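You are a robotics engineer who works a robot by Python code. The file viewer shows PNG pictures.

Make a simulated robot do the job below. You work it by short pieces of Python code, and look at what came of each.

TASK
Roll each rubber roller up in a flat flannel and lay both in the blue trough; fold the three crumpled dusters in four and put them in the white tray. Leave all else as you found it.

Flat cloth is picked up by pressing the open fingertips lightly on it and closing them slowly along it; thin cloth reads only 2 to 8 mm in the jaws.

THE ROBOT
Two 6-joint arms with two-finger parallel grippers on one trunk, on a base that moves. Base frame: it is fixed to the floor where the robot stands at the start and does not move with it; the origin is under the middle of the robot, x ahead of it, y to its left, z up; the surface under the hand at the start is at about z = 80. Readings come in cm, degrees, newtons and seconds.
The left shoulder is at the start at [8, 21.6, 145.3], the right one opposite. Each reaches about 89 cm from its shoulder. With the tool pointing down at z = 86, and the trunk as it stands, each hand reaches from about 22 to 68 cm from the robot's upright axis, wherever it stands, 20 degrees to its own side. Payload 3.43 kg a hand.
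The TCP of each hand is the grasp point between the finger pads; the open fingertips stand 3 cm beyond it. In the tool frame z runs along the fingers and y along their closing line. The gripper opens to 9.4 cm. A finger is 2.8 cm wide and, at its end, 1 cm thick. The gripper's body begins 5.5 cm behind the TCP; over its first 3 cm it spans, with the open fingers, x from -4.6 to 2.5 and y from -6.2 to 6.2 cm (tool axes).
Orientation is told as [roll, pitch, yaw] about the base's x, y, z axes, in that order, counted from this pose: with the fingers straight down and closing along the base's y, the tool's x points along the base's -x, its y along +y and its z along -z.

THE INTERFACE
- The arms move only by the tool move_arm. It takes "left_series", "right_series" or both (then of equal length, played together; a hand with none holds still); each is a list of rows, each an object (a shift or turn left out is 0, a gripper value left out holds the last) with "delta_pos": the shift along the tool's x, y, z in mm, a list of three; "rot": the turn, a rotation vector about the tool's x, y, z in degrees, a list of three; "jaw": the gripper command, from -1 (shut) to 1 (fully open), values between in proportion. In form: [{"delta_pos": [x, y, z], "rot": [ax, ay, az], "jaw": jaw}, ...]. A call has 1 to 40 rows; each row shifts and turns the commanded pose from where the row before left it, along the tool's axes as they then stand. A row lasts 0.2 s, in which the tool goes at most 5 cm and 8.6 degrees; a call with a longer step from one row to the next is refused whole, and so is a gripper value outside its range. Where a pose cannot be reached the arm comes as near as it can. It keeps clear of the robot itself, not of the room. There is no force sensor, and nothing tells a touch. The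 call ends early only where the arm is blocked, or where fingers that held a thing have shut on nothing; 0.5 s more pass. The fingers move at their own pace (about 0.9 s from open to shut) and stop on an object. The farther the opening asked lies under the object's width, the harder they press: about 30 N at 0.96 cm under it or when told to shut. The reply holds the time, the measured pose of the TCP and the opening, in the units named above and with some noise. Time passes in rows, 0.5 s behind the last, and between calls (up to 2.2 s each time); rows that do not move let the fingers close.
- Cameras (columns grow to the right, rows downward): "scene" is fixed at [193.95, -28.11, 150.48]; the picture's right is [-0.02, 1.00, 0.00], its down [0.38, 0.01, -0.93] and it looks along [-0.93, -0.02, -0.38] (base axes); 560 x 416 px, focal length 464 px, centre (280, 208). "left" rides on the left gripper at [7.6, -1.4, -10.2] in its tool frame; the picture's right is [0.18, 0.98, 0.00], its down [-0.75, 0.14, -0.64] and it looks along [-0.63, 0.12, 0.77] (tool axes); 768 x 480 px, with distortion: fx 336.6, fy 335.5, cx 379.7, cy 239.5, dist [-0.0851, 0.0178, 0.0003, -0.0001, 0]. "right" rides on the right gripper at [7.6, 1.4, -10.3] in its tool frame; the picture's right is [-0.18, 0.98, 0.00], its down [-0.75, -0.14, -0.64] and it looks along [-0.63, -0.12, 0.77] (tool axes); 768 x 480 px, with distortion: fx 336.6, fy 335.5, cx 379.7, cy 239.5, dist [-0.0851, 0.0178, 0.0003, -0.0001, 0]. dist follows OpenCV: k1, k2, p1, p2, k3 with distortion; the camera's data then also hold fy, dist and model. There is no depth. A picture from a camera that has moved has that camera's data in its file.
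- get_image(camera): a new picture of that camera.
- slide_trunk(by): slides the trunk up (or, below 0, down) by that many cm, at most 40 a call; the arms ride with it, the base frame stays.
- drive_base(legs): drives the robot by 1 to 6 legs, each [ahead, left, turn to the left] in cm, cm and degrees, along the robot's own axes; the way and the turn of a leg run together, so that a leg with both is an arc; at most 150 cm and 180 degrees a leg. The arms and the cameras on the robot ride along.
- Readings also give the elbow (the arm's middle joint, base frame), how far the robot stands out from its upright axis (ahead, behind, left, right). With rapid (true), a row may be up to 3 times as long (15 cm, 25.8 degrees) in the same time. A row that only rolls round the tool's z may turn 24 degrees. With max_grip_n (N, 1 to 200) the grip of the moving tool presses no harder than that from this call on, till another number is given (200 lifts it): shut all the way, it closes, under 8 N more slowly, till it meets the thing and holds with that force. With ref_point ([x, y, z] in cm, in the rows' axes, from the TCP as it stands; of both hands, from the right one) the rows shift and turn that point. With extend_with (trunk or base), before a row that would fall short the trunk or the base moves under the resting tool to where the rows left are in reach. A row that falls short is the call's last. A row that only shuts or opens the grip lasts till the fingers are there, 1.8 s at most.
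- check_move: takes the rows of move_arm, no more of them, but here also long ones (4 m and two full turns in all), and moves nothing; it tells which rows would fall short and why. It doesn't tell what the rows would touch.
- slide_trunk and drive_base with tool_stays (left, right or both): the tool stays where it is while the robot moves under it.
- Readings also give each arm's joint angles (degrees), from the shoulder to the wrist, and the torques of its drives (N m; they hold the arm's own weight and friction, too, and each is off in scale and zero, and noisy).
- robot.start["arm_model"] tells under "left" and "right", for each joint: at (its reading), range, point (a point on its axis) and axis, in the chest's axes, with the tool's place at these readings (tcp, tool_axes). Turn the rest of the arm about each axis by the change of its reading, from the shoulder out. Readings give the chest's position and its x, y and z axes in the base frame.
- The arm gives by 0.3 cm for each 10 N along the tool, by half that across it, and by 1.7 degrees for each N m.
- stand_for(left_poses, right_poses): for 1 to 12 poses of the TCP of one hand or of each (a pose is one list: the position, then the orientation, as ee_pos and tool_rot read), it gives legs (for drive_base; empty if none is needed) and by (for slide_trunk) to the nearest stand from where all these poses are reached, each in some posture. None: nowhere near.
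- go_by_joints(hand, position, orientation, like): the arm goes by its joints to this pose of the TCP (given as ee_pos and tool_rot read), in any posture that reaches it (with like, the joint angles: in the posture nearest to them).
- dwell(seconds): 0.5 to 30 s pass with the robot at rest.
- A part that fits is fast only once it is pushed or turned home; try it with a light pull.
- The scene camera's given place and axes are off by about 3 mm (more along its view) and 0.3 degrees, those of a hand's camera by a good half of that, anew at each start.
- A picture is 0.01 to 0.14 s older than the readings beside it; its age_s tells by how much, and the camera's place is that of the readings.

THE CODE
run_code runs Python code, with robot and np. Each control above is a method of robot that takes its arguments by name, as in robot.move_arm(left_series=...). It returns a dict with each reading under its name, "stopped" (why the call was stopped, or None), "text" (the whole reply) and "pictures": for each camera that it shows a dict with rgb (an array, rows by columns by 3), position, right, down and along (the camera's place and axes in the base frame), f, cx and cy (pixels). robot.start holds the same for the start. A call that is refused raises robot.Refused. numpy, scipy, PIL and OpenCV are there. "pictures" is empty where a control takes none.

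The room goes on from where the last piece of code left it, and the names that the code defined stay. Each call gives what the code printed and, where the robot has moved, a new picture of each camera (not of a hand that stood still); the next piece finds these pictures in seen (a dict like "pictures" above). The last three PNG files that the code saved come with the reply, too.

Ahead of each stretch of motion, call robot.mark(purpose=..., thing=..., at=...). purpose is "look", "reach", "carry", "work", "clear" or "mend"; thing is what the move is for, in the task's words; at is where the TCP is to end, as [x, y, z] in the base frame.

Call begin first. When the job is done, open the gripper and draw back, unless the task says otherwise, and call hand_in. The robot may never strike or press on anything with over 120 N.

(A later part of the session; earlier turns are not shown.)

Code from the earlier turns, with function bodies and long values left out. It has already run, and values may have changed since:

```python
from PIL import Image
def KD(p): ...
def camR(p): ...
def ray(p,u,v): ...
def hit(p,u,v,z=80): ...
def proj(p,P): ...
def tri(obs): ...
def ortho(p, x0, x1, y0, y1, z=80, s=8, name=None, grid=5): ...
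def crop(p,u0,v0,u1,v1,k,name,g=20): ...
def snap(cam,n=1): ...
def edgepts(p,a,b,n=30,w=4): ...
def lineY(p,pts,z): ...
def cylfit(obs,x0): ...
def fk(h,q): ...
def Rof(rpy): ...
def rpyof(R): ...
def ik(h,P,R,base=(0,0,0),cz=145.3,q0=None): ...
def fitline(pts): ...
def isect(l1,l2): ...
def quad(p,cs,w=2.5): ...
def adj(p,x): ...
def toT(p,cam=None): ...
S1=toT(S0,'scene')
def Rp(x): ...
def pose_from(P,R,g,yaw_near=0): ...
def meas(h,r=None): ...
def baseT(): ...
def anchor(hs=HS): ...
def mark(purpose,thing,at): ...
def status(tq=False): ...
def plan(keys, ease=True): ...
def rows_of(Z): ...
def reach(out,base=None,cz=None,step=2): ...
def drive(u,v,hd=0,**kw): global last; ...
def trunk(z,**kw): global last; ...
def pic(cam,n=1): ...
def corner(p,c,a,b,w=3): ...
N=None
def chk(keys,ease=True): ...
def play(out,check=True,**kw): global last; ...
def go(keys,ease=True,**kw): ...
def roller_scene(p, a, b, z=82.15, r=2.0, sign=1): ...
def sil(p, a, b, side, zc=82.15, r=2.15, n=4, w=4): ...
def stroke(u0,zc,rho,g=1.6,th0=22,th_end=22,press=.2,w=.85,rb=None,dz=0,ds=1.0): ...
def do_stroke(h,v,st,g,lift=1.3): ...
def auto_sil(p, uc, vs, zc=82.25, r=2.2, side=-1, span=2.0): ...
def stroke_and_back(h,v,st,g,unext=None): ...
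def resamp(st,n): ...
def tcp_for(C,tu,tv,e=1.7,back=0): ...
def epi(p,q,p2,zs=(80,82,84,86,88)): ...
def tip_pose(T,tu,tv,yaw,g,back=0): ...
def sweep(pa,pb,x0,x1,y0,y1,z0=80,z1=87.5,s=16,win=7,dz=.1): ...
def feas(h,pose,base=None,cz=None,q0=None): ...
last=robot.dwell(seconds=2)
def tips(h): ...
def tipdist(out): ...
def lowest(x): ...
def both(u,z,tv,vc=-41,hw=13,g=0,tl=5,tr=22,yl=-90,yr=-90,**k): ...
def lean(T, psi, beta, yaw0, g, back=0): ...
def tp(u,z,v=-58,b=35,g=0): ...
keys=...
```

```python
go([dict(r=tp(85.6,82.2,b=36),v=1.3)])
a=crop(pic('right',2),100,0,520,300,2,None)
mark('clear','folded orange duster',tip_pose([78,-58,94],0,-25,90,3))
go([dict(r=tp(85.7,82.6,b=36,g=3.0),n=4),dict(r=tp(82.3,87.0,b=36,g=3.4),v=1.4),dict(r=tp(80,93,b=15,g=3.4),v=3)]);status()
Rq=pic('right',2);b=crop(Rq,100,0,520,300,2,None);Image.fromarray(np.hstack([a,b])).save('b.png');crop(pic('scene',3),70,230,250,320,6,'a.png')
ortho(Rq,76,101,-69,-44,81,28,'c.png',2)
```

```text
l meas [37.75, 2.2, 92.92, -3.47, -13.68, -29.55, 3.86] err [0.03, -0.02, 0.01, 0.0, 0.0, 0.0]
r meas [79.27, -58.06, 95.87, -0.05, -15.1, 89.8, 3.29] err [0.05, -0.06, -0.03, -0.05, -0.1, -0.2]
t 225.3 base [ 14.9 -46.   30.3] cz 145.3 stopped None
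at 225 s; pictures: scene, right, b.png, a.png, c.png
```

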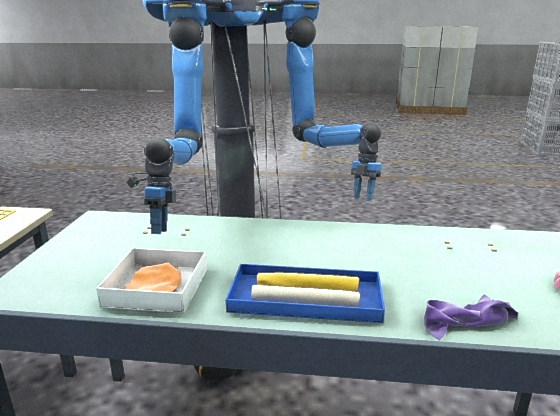

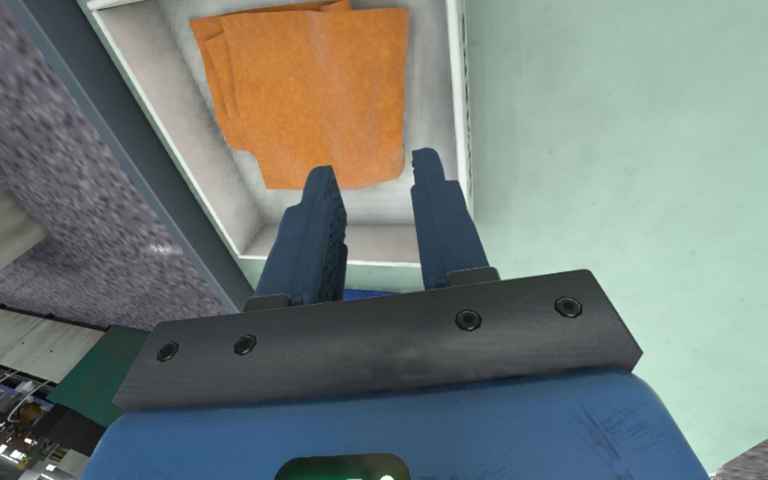

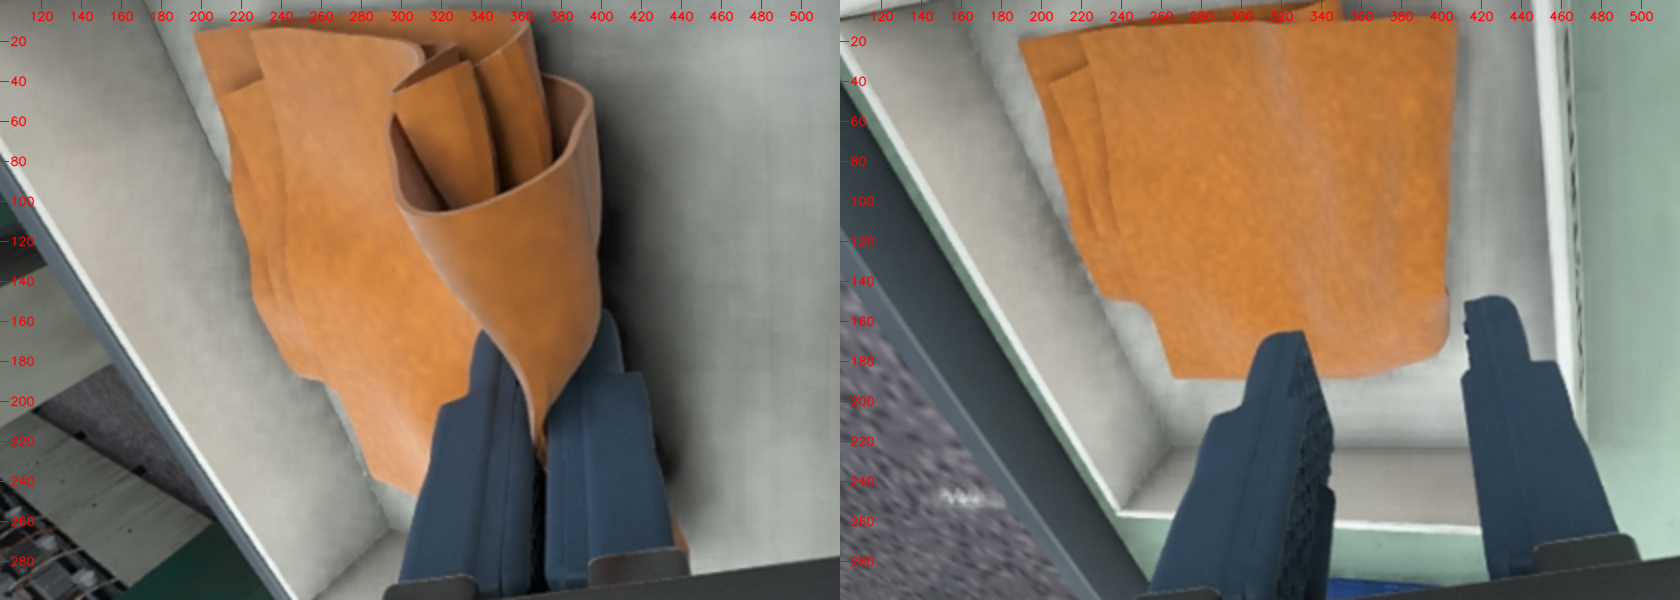

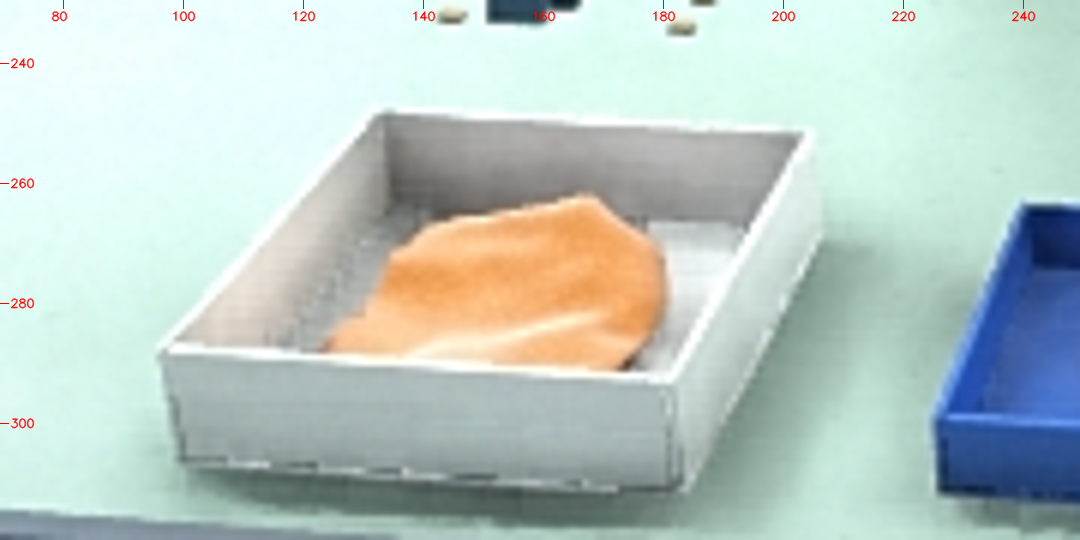

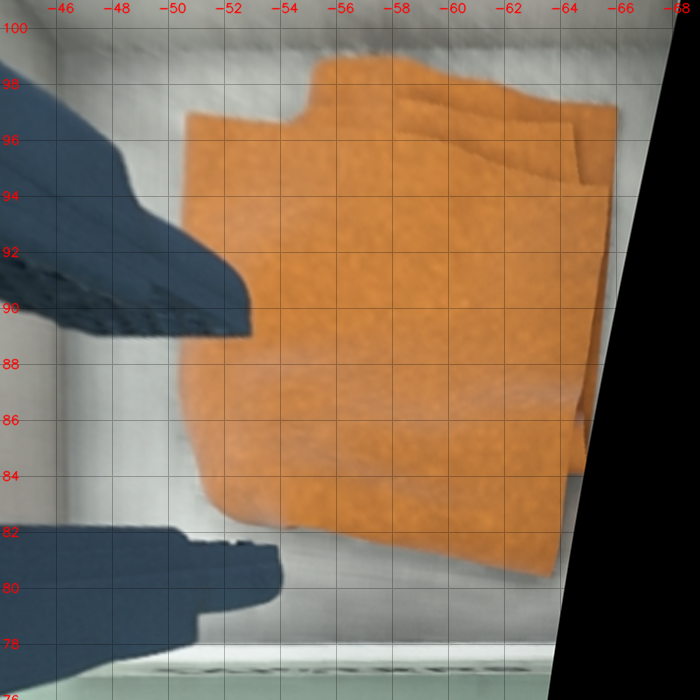

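```python
T=[81.9,-61.4,81.0]
ps=tip_pose(T,25,0,90,3.2);print(lowest(np.array(ps)))
mark('mend','orange duster',ps)
go([dict(r=tip_pose(T,25,0,90,3.2,back=6),v=3),dict(r=tip_pose(T,25,0,90,3.2,back=1.2),v=2)]);status(True)
Rq=pic('right',2);crop(Rq,200,40,520,300,3,'a.png')
```

```text
(80.41, 87.44)
l meas [37.74, 2.19, 92.92, -3.47, -13.68, -29.55, 3.86] err [0.02, -0.03, 0.01, 0.0, 0.0, 0.0] tq [-0.56, 4.76, 0.52, 9.81, 0.27, 0.3, 0.09]
r meas [81.93, -63.27, 84.77, 25.1, -0.13, 89.7, 3.29] err [0.03, -0.09, -0.04, 0.1, -0.13, -0.3] tq [-0.59, 16.02, 0.29, 7.2, 0.37, -0.16, -0.11]
t 227.4 base [ 14.9 -46.   30.3] cz 145.3 stopped None
at 227 s; pictures: scene, right, a.png
```

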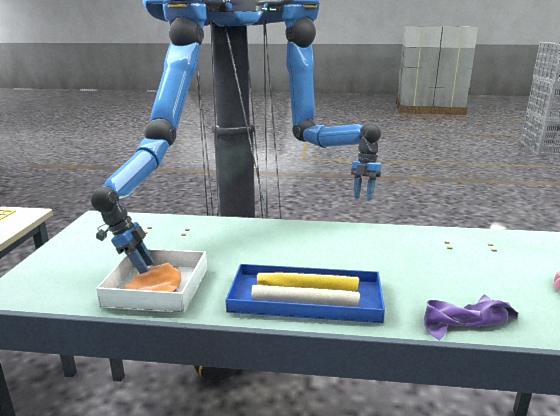

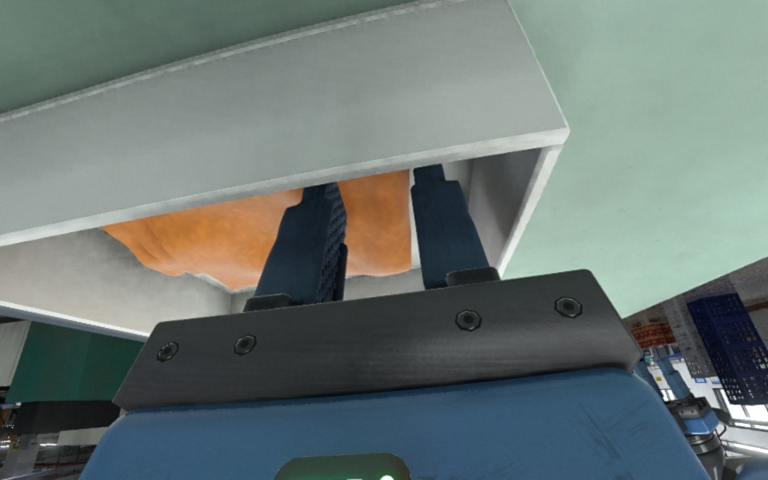

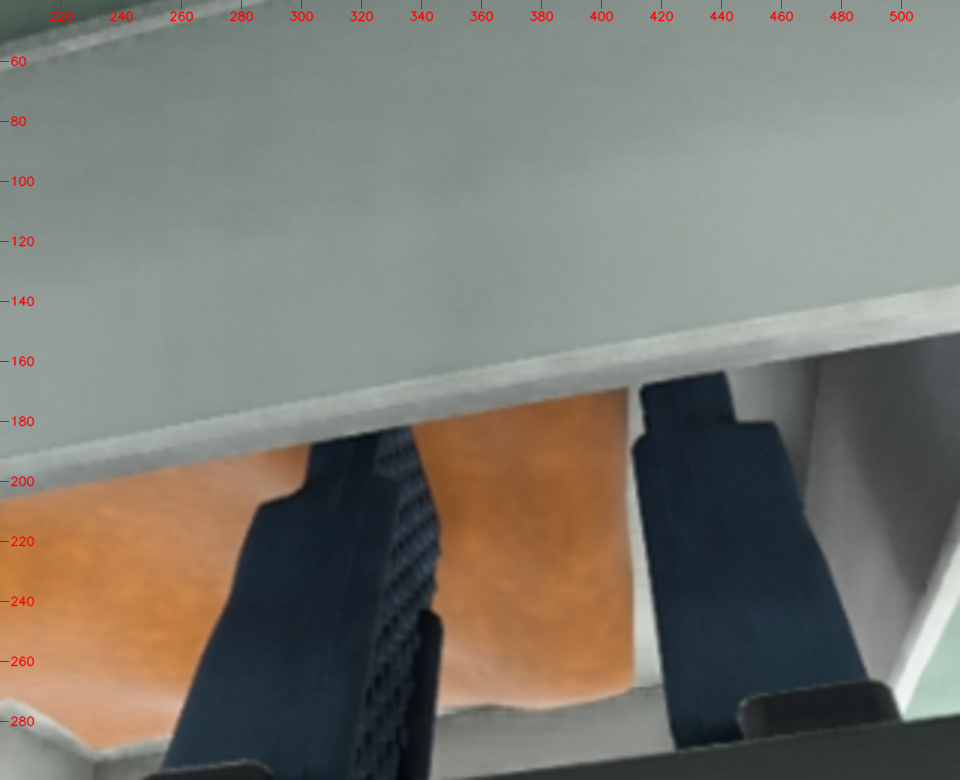

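```python
go([dict(r=tip_pose(T,25,0,90,3.2,back=-.1),n=2)]);status(True)
go([dict(r=tip_pose(np.array(T)+[-.3,0,0],25,0,90,0,back=-.1),n=8),dict(r=[N],n=2)],ease=False);print(last['right_finger_gap'])
go([dict(r=tip_pose([81.6,-61.4,82.5],25,0,90,0),n=2),dict(r=tip_pose([83,-60,89],22,-10,90,0),v=2)]);status(True)
crop(pic('scene',3),70,200,250,320,6,'a.png')
```

```text
l meas [37.6, 2.21, 92.93, -3.43, -13.81, -29.53, 3.86] err [-0.12, -0.01, 0.02, 0.04, -0.14, 0.02] tq [-0.56, 4.69, 0.3, 9.73, 0.26, 0.33, 0.11]
r meas [82.09, -62.87, 84.17, 24.9, -0.78, 89.92, 3.27] err [0.19, -0.24, 0.54, -0.1, -0.78, -0.08] tq [-2.1, 10.6, 0.34, 3.23, -0.27, 0.13, -0.11]
t 228.3 base [ 14.7 -46.   30.3] cz 145.3 stopped None
0.3
l meas [37.75, 2.21, 92.93, -3.47, -13.68, -29.55, 3.86] err [0.03, -0.01, 0.02, 0.0, 0.0, 0.0] tq [-0.79, 4.53, 0.21, 10.09, 0.29, 0.38, 0.15]
r meas [82.51, -61.13, 91.71, 21.91, -10.0, 89.97, 0.27] err [0.02, -0.01, -0.03, -0.09, 0.0, -0.03] tq [0.22, 14.23, 0.28, 8.07, 0.49, 0.12, -0.15]
t 236.9 base [ 14.9 -46.   30.3] cz 145.3 stopped None
at 237 s; pictures: scene, right, a.png
```

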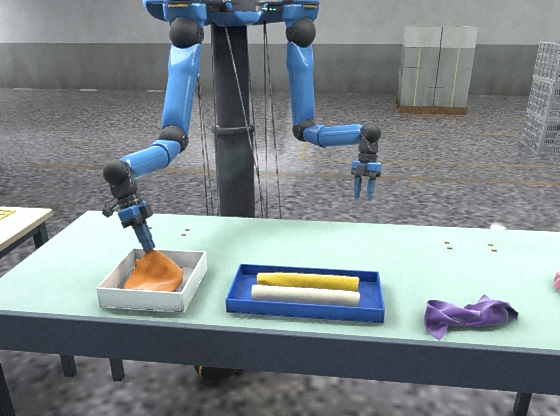

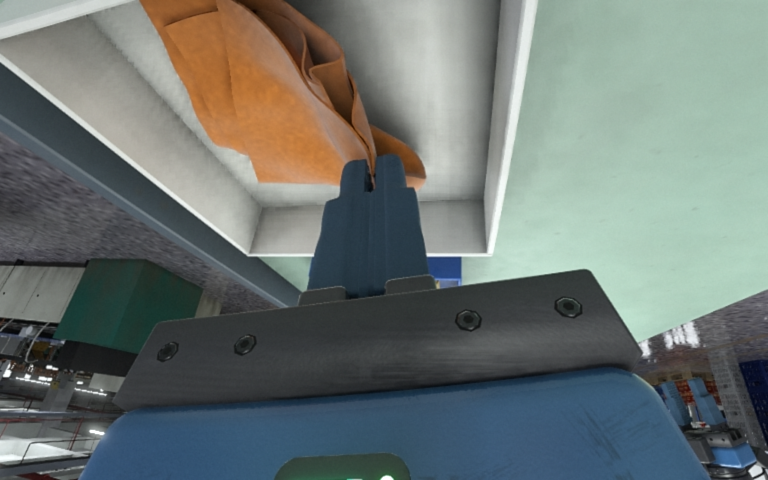

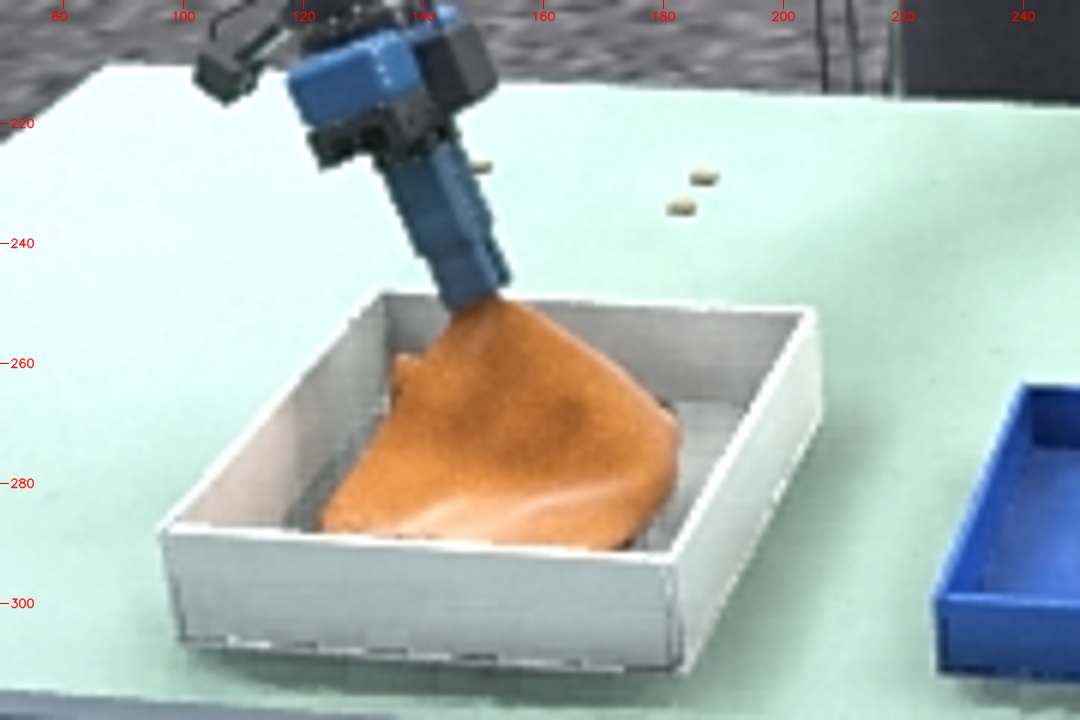

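```python
go([dict(r=tip_pose([85,-58,103],20,-30,90,0),v=3.5),dict(r=tip_pose([82,-56,119],20,-45,90,0),v=3.5)])
crop(pic('scene',1),90,90,250,300,5,'a.png')
drive(16.3,-54,0,tool_stays='right');status()
crop(pic('scene',3),90,90,250,300,5,'b.png')
```

```text
l meas [60.31, -23.94, 92.91, -9.81, -10.01, -59.85, 3.86] err [0.0, 0.0, 0.0, 0.0, 0.0, 0.0]
r meas [79.96, -57.0, 120.88, 20.07, -45.19, 90.08, 0.27] err [0.0, 0.0, 0.0, 0.0, 0.0, 0.0]
t 245.2 base [ 16.3 -54.    0. ] cz 145.3 stopped None
at 246 s; pictures: scene, right, left, a.png, b.png
```

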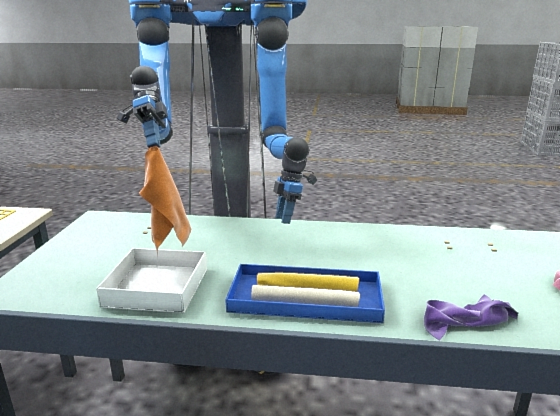

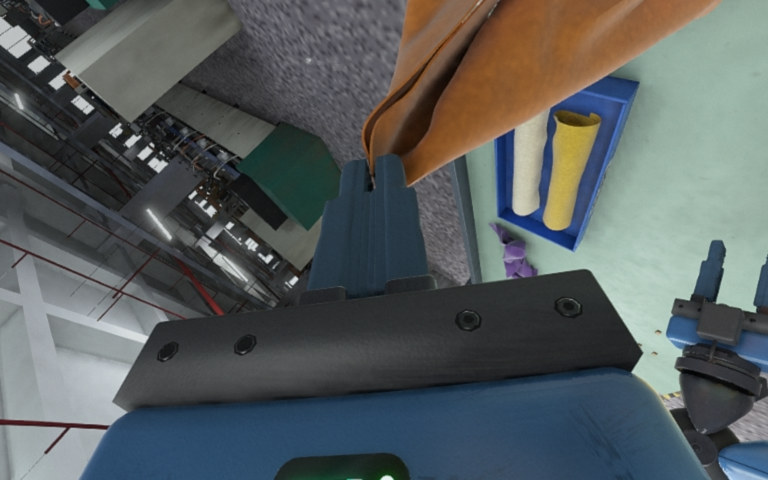

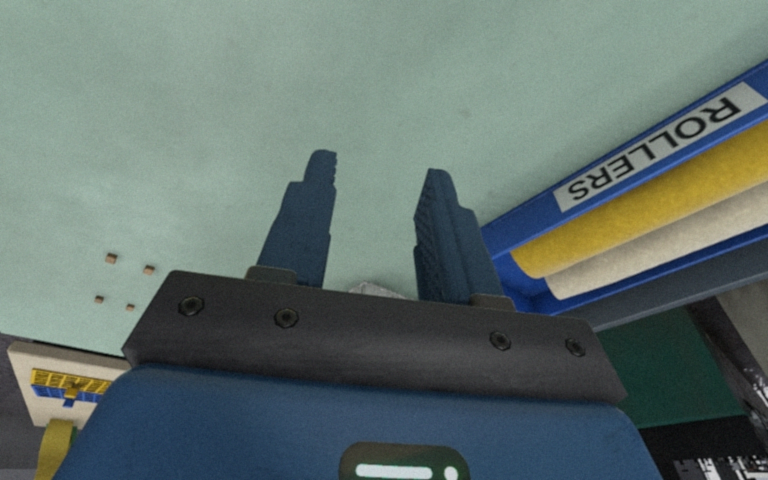

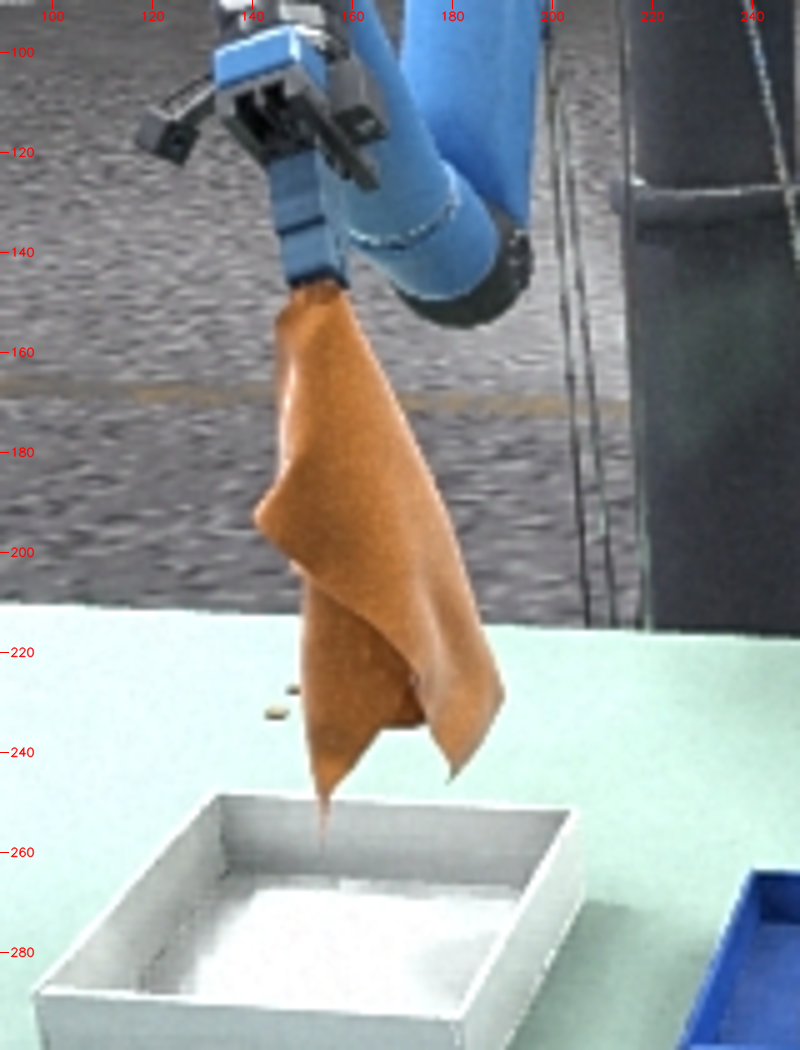

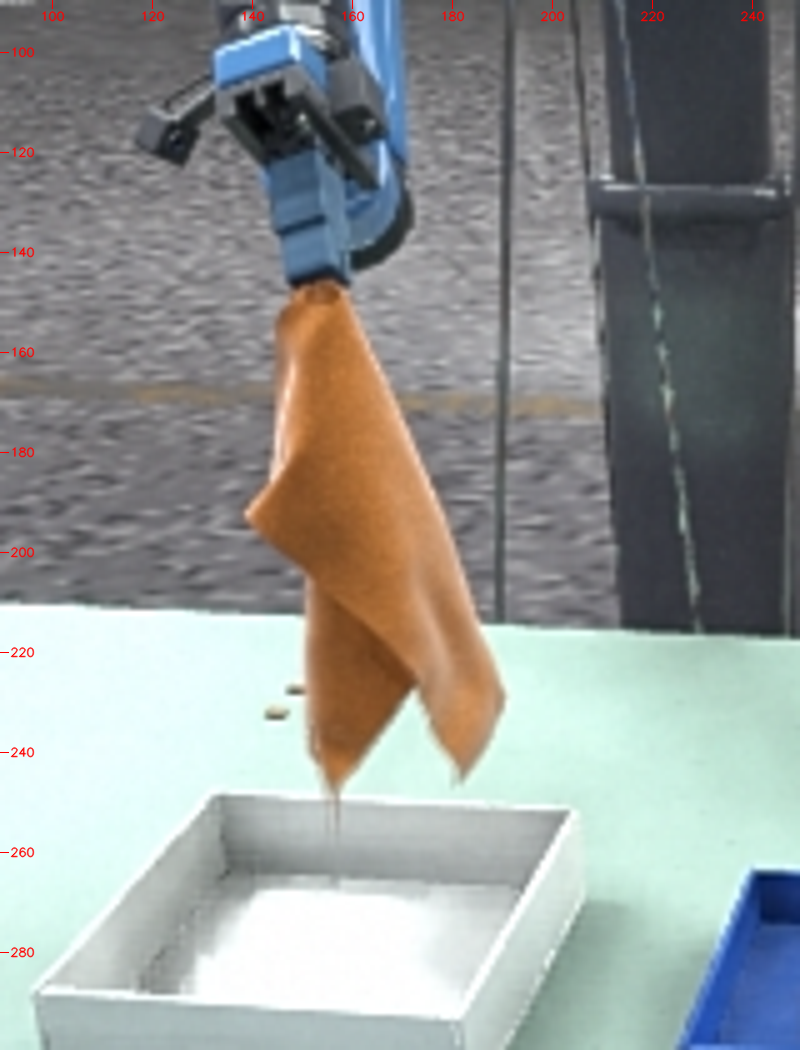

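```python
mark('reach','orange duster corner',[68,-42,106])
go([dict(r=tip_pose([69,-54,118],-15,-45,-90,0),l=tip_pose([67,-36,106],-80,0,-90,4))]);status()
last=robot.dwell(seconds=1)
HS1=pic('scene',3);H2=pic('left',3);H1=pic('right',2)
crop(HS1,130,110,270,270,6,'a.png',10)
```

```text
l meas [66.93, -33.0, 106.59, -80.0, 0.3, -90.04, 3.86] err [-0.07, 0.05, 0.07, -0.0, 0.3, -0.04]
r meas [66.84, -53.26, 120.0, -15.07, -45.15, -90.03, 0.27] err [-0.06, 0.04, -0.03, -0.07, -0.15, -0.03]
t 251.2 base [ 16.3 -54.    0. ] cz 145.3 stopped None
at 253 s; pictures: scene, right, left, a.png
```

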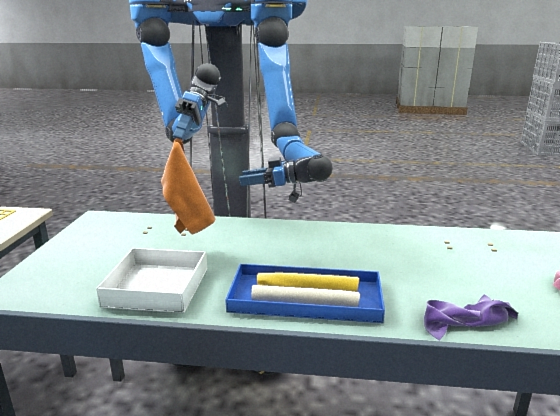

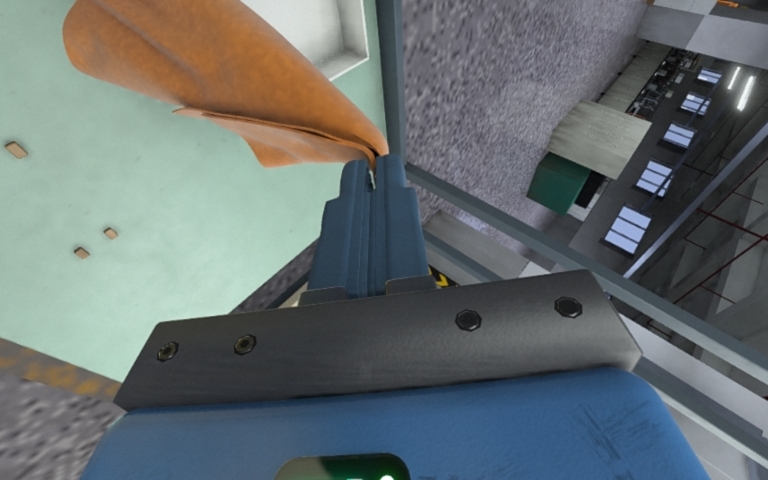

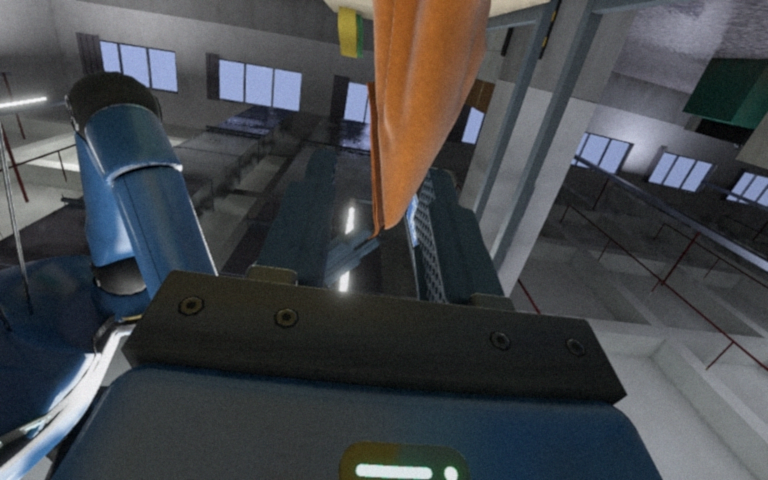

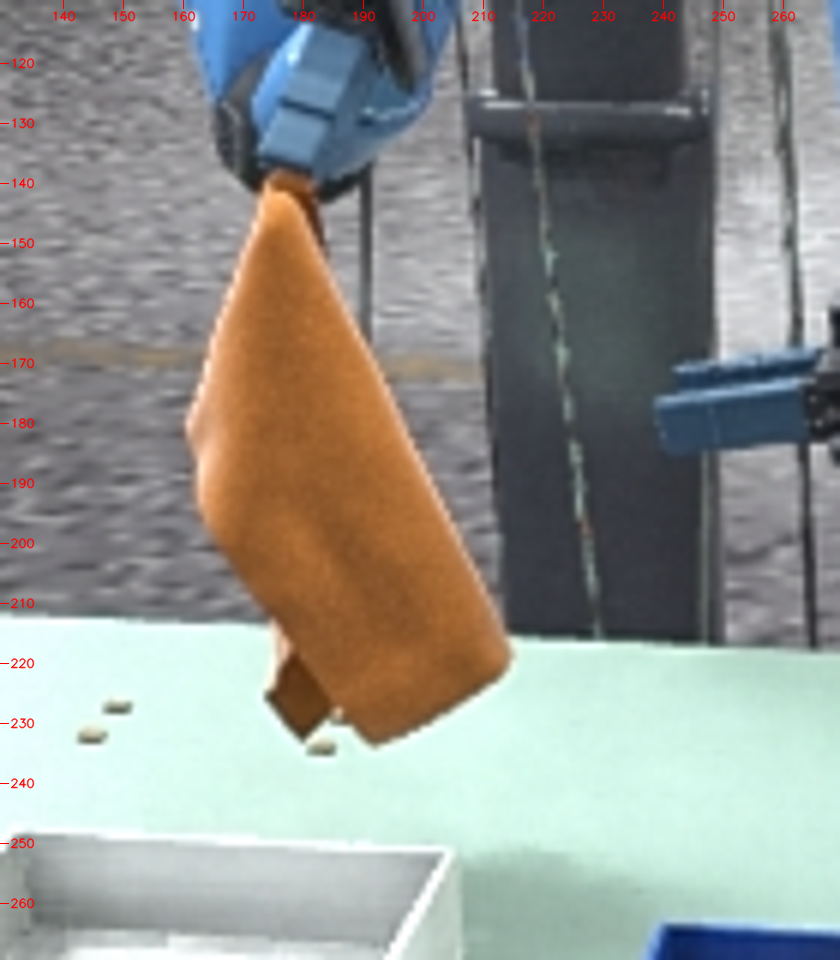

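```python
HS1=pic('scene',3);H2=pic('left',3);H1=pic('right',3)
def bright(p,g=.65): q=dict(p);q['rgb']=(255*(p['rgb']/255.)**g).astype(np.uint8);return q
crop(H1,50,0,400,190,4,'a.png');crop(bright(H2),340,0,500,250,4,'b.png')
def along(p,q,ts,others,A=None):
    d=ray(p,*q)
    for t in ts:
        P=p['position']+t*d;print(t,P.round(1),None if A is None else np.linalg.norm(P-A).round(1),*[proj(o,P).round(0) for o in others])
M=tips('right')
for q in((173,111),(265,167),(72,66)):
    print(q);along(H1,q,(22,24,26,28,30,33,36,39),(H2,HS1),M)
```

```text
(173, 111)
22 [ 65.1 -52.5 106.4] 12.3 [352. 117.] [190. 173.]
24 [ 65.5 -53.3 104.6] 13.9 [359.  96.] [187. 179.]
26 [ 65.8 -54.2 102.8] 15.5 [366.  75.] [185. 184.]
28 [ 66.1 -55.  101. ] 17.3 [373.  53.] [182. 190.]
30 [ 66.5 -55.8  99.2] 19.1 [380.  32.] [180. 196.]
33 [ 67.  -57.   96.5] 21.8 [391.   1.] [176. 204.]
36 [ 67.5 -58.2  93.8] 24.6 [402. -29.] [173. 213.]
39 [ 68.  -59.5  91.1] 27.5 [412. -59.] [169. 221.]
(265, 167)
22 [ 67.5 -56.6 109.5] 9.0 [372. 145.] [173. 165.]
24 [ 68.1 -57.8 108. ] 10.8 [379. 129.] [169. 170.]
26 [ 68.6 -59.  106.5] 12.6 [387. 113.] [165. 175.]
28 [ 69.1 -60.2 105. ] 14.4 [394.  98.] [161. 180.]
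30 [ 69.7 -61.4 103.5] 16.3 [401.  84.] [157. 186.]
33 [ 70.5 -63.2 101.2] 19.2 [411.  63.] [151. 193.]
36 [ 71.3 -65.   98.9] 22.1 [420.  43.] [146. 201.]
39 [ 72.1 -66.8  96.7] 25.1 [429.  24.] [140. 209.]
(72, 66)
22 [ 62.5 -49.1 104.9] 15.4 [319.  99.] [203. 175.]
24 [ 62.6 -49.7 102.9] 16.9 [324.  73.] [202. 181.]
26 [ 62.7 -50.2 101. ] 18.5 [329.  45.] [200. 187.]
28 [ 62.8 -50.7  99.1] 20.2 [334.  18.] [199. 193.]
30 [ 62.9 -51.2  97.1] 21.9 [339. -11.] [198. 198.]
33 [ 63.  -51.9  94.2] 24.6 [348. -54.] [196. 207.]
36 [ 63.2 -52.7  91.4] 27.3 [356. -99.] [194. 215.]
39 [ 63.3 -53.5  88.5] 30.1 [ 365. -145.] [193. 223.]
at 253 s; pictures: a.png, b.png
```

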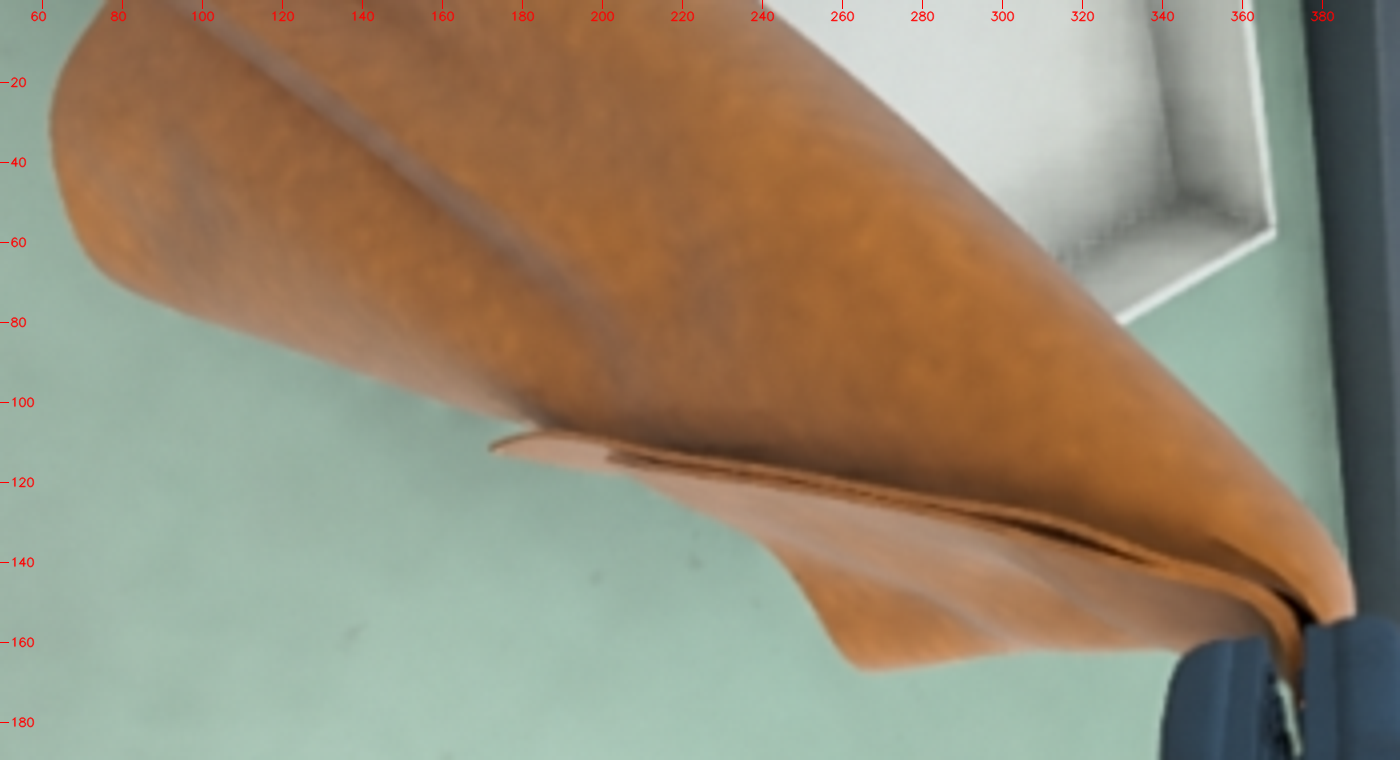

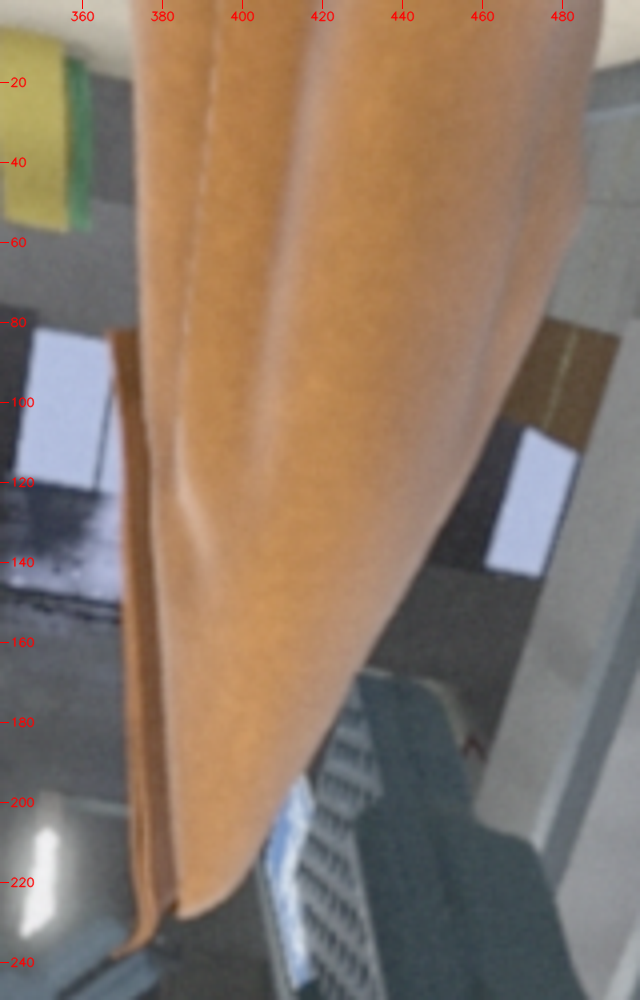

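```python
lp=lean([67,-51,104],-45,85,0,4,back=8)
go([dict(r=tip_pose([73,-55,118],-8,-45,-42,0),l=lp)]);status()
last=robot.dwell(seconds=1)
HS1=pic('scene',3);H2=pic('left',3);H1=pic('right',2)
crop(HS1,130,110,270,270,5,'a.png',10)
```

```text
l meas [59.19, -43.17, 104.99, -60.14, -59.92, -45.01, 3.86] err [-0.06, 0.08, 0.03, -0.04, 0.18, -0.01]
r meas [70.74, -54.61, 120.19, -7.75, -44.83, -42.06, 0.27] err [-0.14, 0.01, 0.09, 0.25, 0.17, -0.06]
t 255.0 base [ 16.3 -54.    0. ] cz 145.3 stopped None
at 257 s; pictures: scene, right, left, a.png
```

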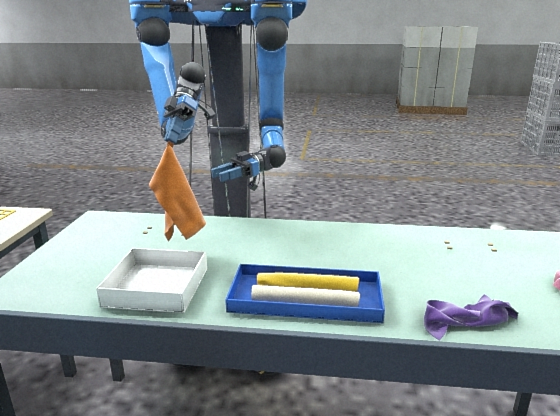

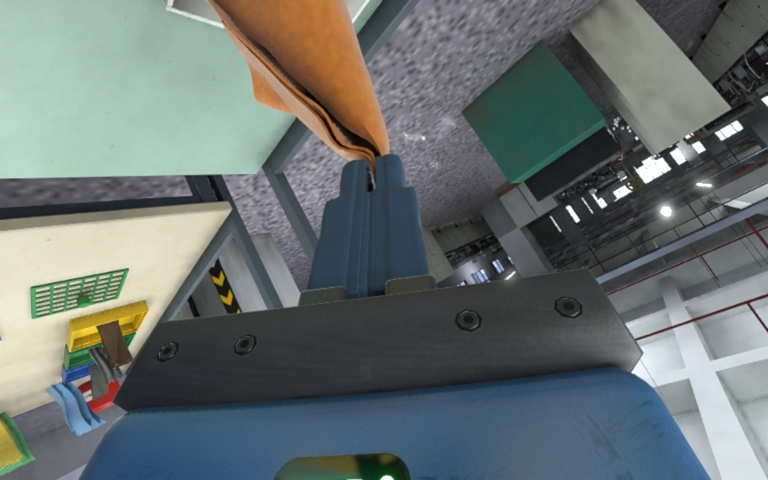

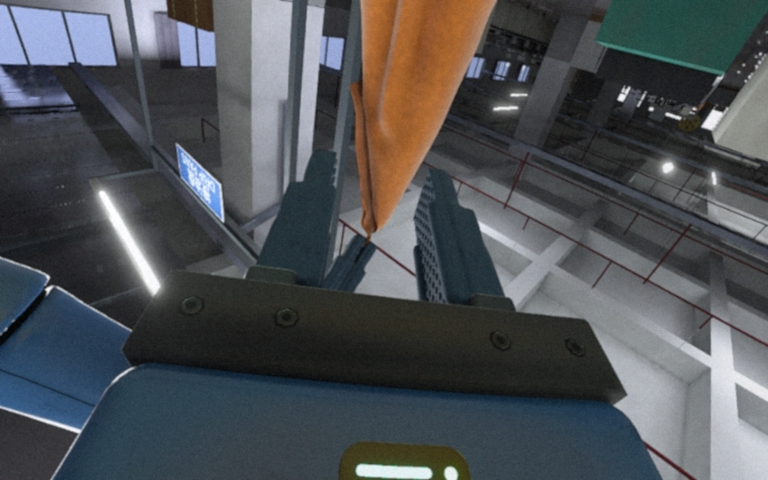

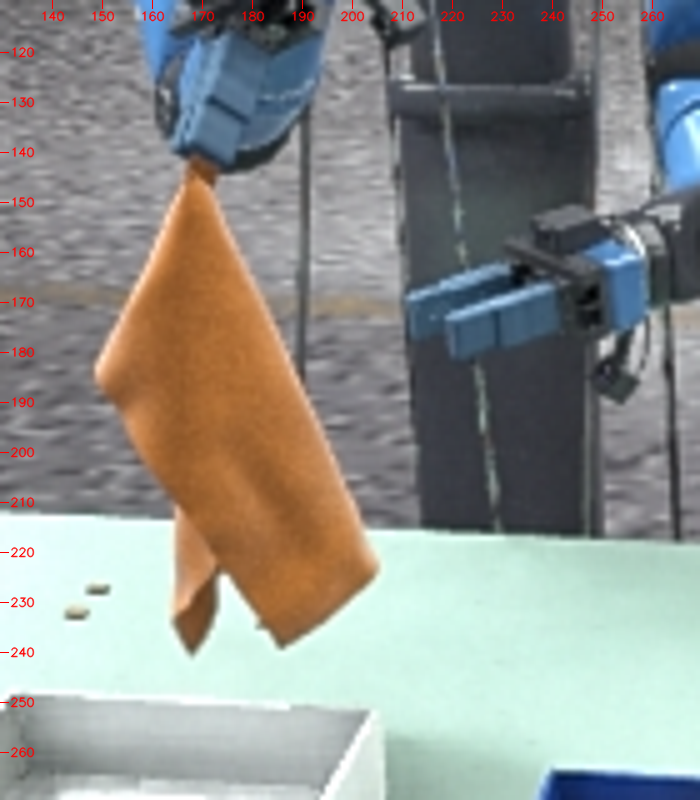

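```python
lp=lean([72,-50,101],-80,112,0,4,back=8);print(lowest(np.array(lp)))
go([dict(r=tip_pose([71,-55,130],-8,-56,-42,0),l=lp)]);status()
last=robot.dwell(seconds=1)
HS1=pic('scene',3);H2=pic('left',3);H1=pic('right',2)
crop(HS1,130,90,270,250,5,'a.png',10);crop(bright(H2),280,0,560,280,3,'b.png')
```

```text
(95.58, 82.27)
Traceback (most recent call last):
  File "code79", line 3, in <module>
    go([dict(r=tip_pose([71,-55,130],-8,-56,-42,0),l=lp)]);status()
    ~~^^^^^^^^^^^^^^^^^^^^^^^^^^^^^^^^^^^^^^^^^^^^^^^^^^^^
  File "code16", line 18, in go
    def go(keys,ease=True,**kw): return play(plan(keys,ease),**kw)
                                        ~~~~^^^^^^^^^^^^^^^^^^^^^^
  File "code16", line 9, in play
    if 'every row is in reach' not in c['text']: raise RuntimeError('chunk %d: '%i+c['text'])
                                                 ^^^^^^^^^^^^^^^^^^^^^^^^^^^^^^^^^^^^^^^^^^^^
RuntimeError: chunk 0: left hand would fall short: row 6 (row 6: the arm is stretched; short by 1.6 cm and 5.0 degrees; the last pose is in reach with the trunk moved by -15.0 cm; with extend_with the robot looks for a place from which the rows are in reach)
at 257 s; pictures: scene
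```

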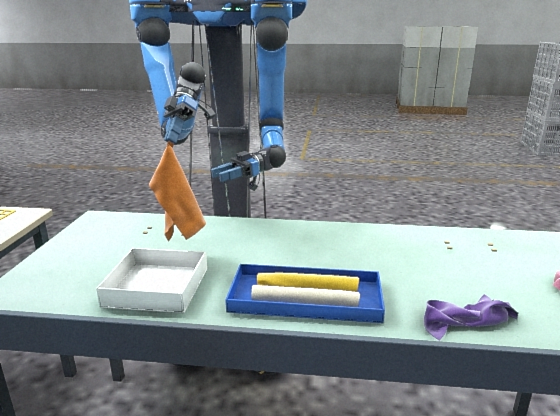

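```python
lp=lean([70,-50,104],-72,110,0,4,back=8);rp=tip_pose([70,-55,133],-8,-60,-42,0);print(lowest(np.array(lp)),feas('left',lp),feas('right',rp))
go([dict(r=rp,l=lp,v=2.5)]);status()
last=robot.dwell(seconds=1)
HS1=pic('scene',3);H2=pic('left',3);H1=pic('right',2)
crop(HS1,130,80,270,240,5,'a.png',10);crop(bright(H2),280,0,560,280,3,'b.png')
```

```text
(98.92, 85.92) (True, array([  16.1,   12.3,    0. ,   51.2,  108.8,  -97.1, -115.7])) (True, array([ -42.4,   29.4,    0. ,  132.3,  -44.2, -107. ,   49. ]))
l meas [66.78, -40.15, 100.27, -104.67, -34.16, -72.07, 3.86] err [-0.03, 0.02, 0.03, -0.05, -0.17, -0.07]
r meas [67.35, -54.54, 134.54, -8.16, -59.74, -42.29, 0.27] err [-0.06, 0.11, 0.06, -0.16, 0.26, -0.29]
t 259.4 base [ 16.3 -54.    0. ] cz 145.3 stopped None
at 262 s; pictures: scene, right, left, a.png, b.png
```

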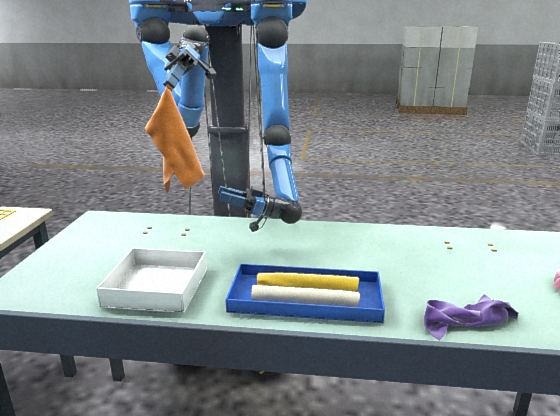

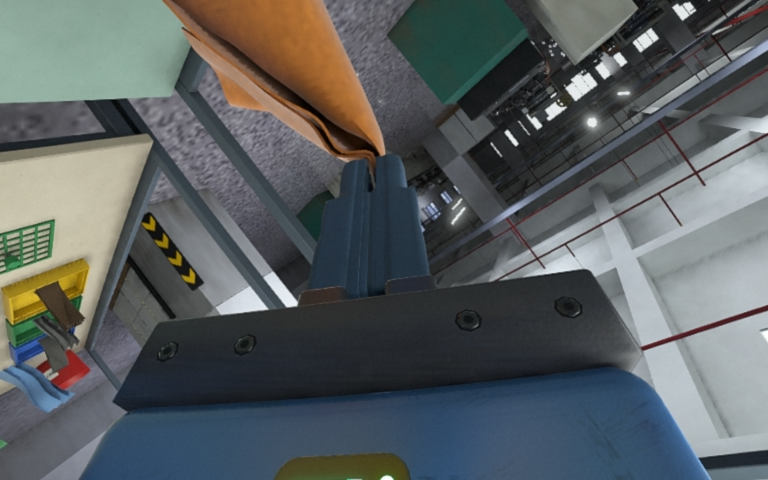

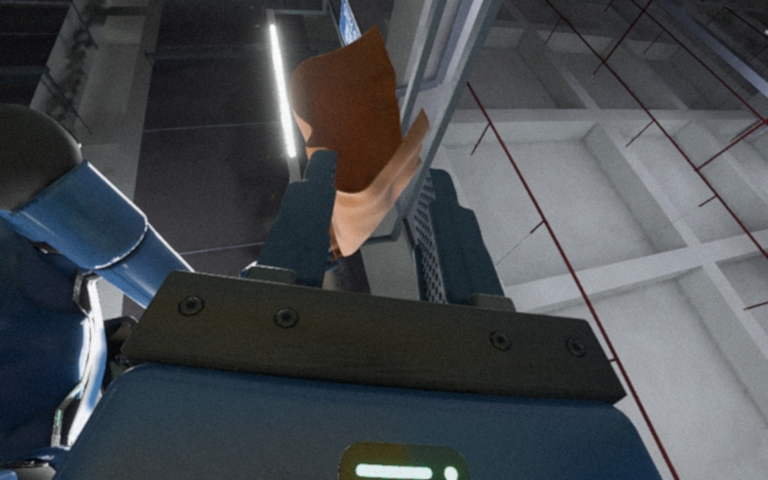

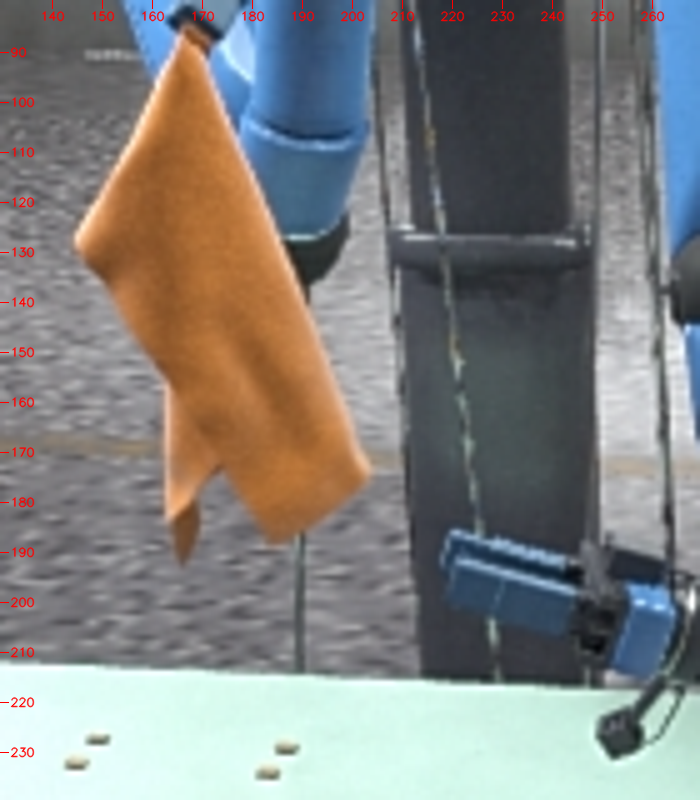

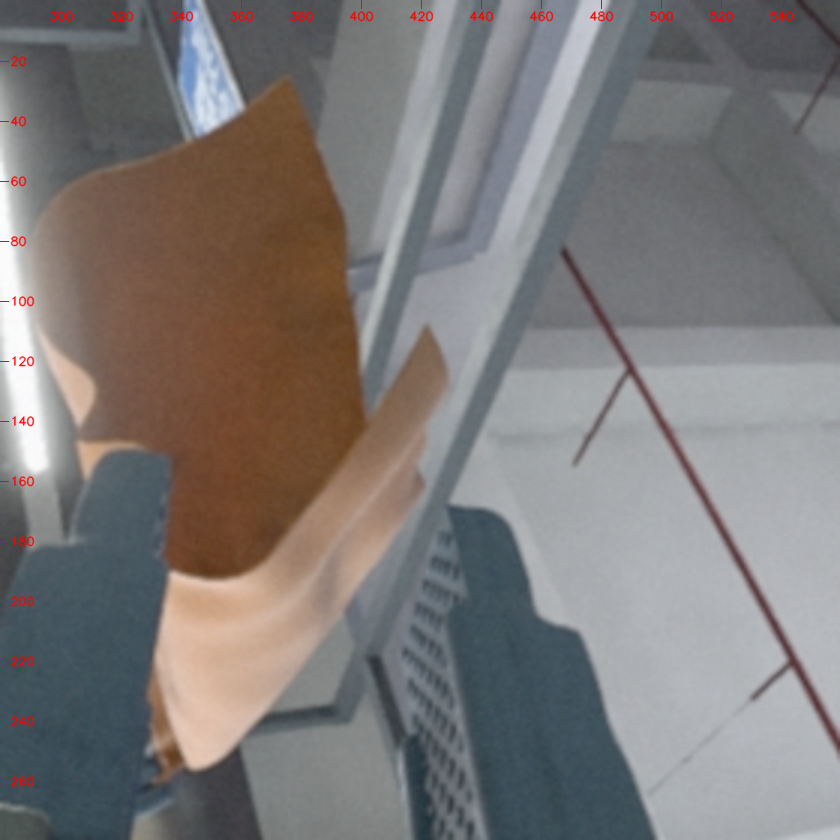

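```python
C,e=tri([(H2,422,108),(HS1,184,188.5)]);print(C,e,tri([(H2,376,25),(HS1,166,192.5)]))
Sp_,e=tri([(H2,362,190),(HS1,203,175.5)]);print(Sp_,e)
along(HS1,(177,176),(126,128,130,132),(H2,),C)
```

```text
[ 73.78 -51.61 104.51] [0.11, 0.11] (array([ 71.62, -58.06, 102.21]), [0.12, 0.12])
[ 68.74 -47.03 107.07] [0.26, 0.26]
126 [ 84.  -49.7 111.7] 12.7 [507. 180.]
128 [ 82.3 -50.3 111.1] 10.8 [492. 172.]
130 [ 80.5 -51.  110.5] 9.0 [475. 164.]
132 [ 78.7 -51.6 109.9] 7.3 [457. 155.]
at 262 s; pictures: none, as the robot has not moved
```

```python
p0=np.array(lean(C,-54,112,0,4));Rl=Rp(p0);T=C+1.3*Rl[:,2]-1.0*Rl[:,0]
pre=lean(T+[0,0,-2],-54,112,0,4,back=5);fin=lean(T,-54,112,0,3.6);print(T,feas('left',fin),lowest(np.array(pre)))
go([dict(l=pre,v=3),dict(l=fin,v=1.3)]);status()
H3=pic('left',2);HS=('left','right');Sx=pic('scene',2)
a=crop(bright(H3),280,60,480,280,4,None);b=crop(Sx,150,160,230,215,16,None,10)[:,:1000];Image.fromarray(np.hstack([a,b])).save('a.png')
```

```text
[ 74.26829226 -52.28207664 105.92417243] (True, array([  -3.5,    6.7,    0. ,   66.6,  126.4,  -62.8, -123.7])) (99.63, 86.32)
l meas [72.57, -50.05, 104.89, -90.5, -65.81, -53.86, 3.56] err [-0.06, -0.02, 0.09, 0.11, 0.02, 0.14]
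r meas [67.33, -54.56, 134.54, -8.16, -59.74, -42.29, 0.27] err [-0.08, 0.09, 0.06, -0.16, 0.26, -0.29]
t 264.5 base [ 16.3 -54.    0. ] cz 145.3 stopped None
at 265 s; pictures: scene, left, a.png
```

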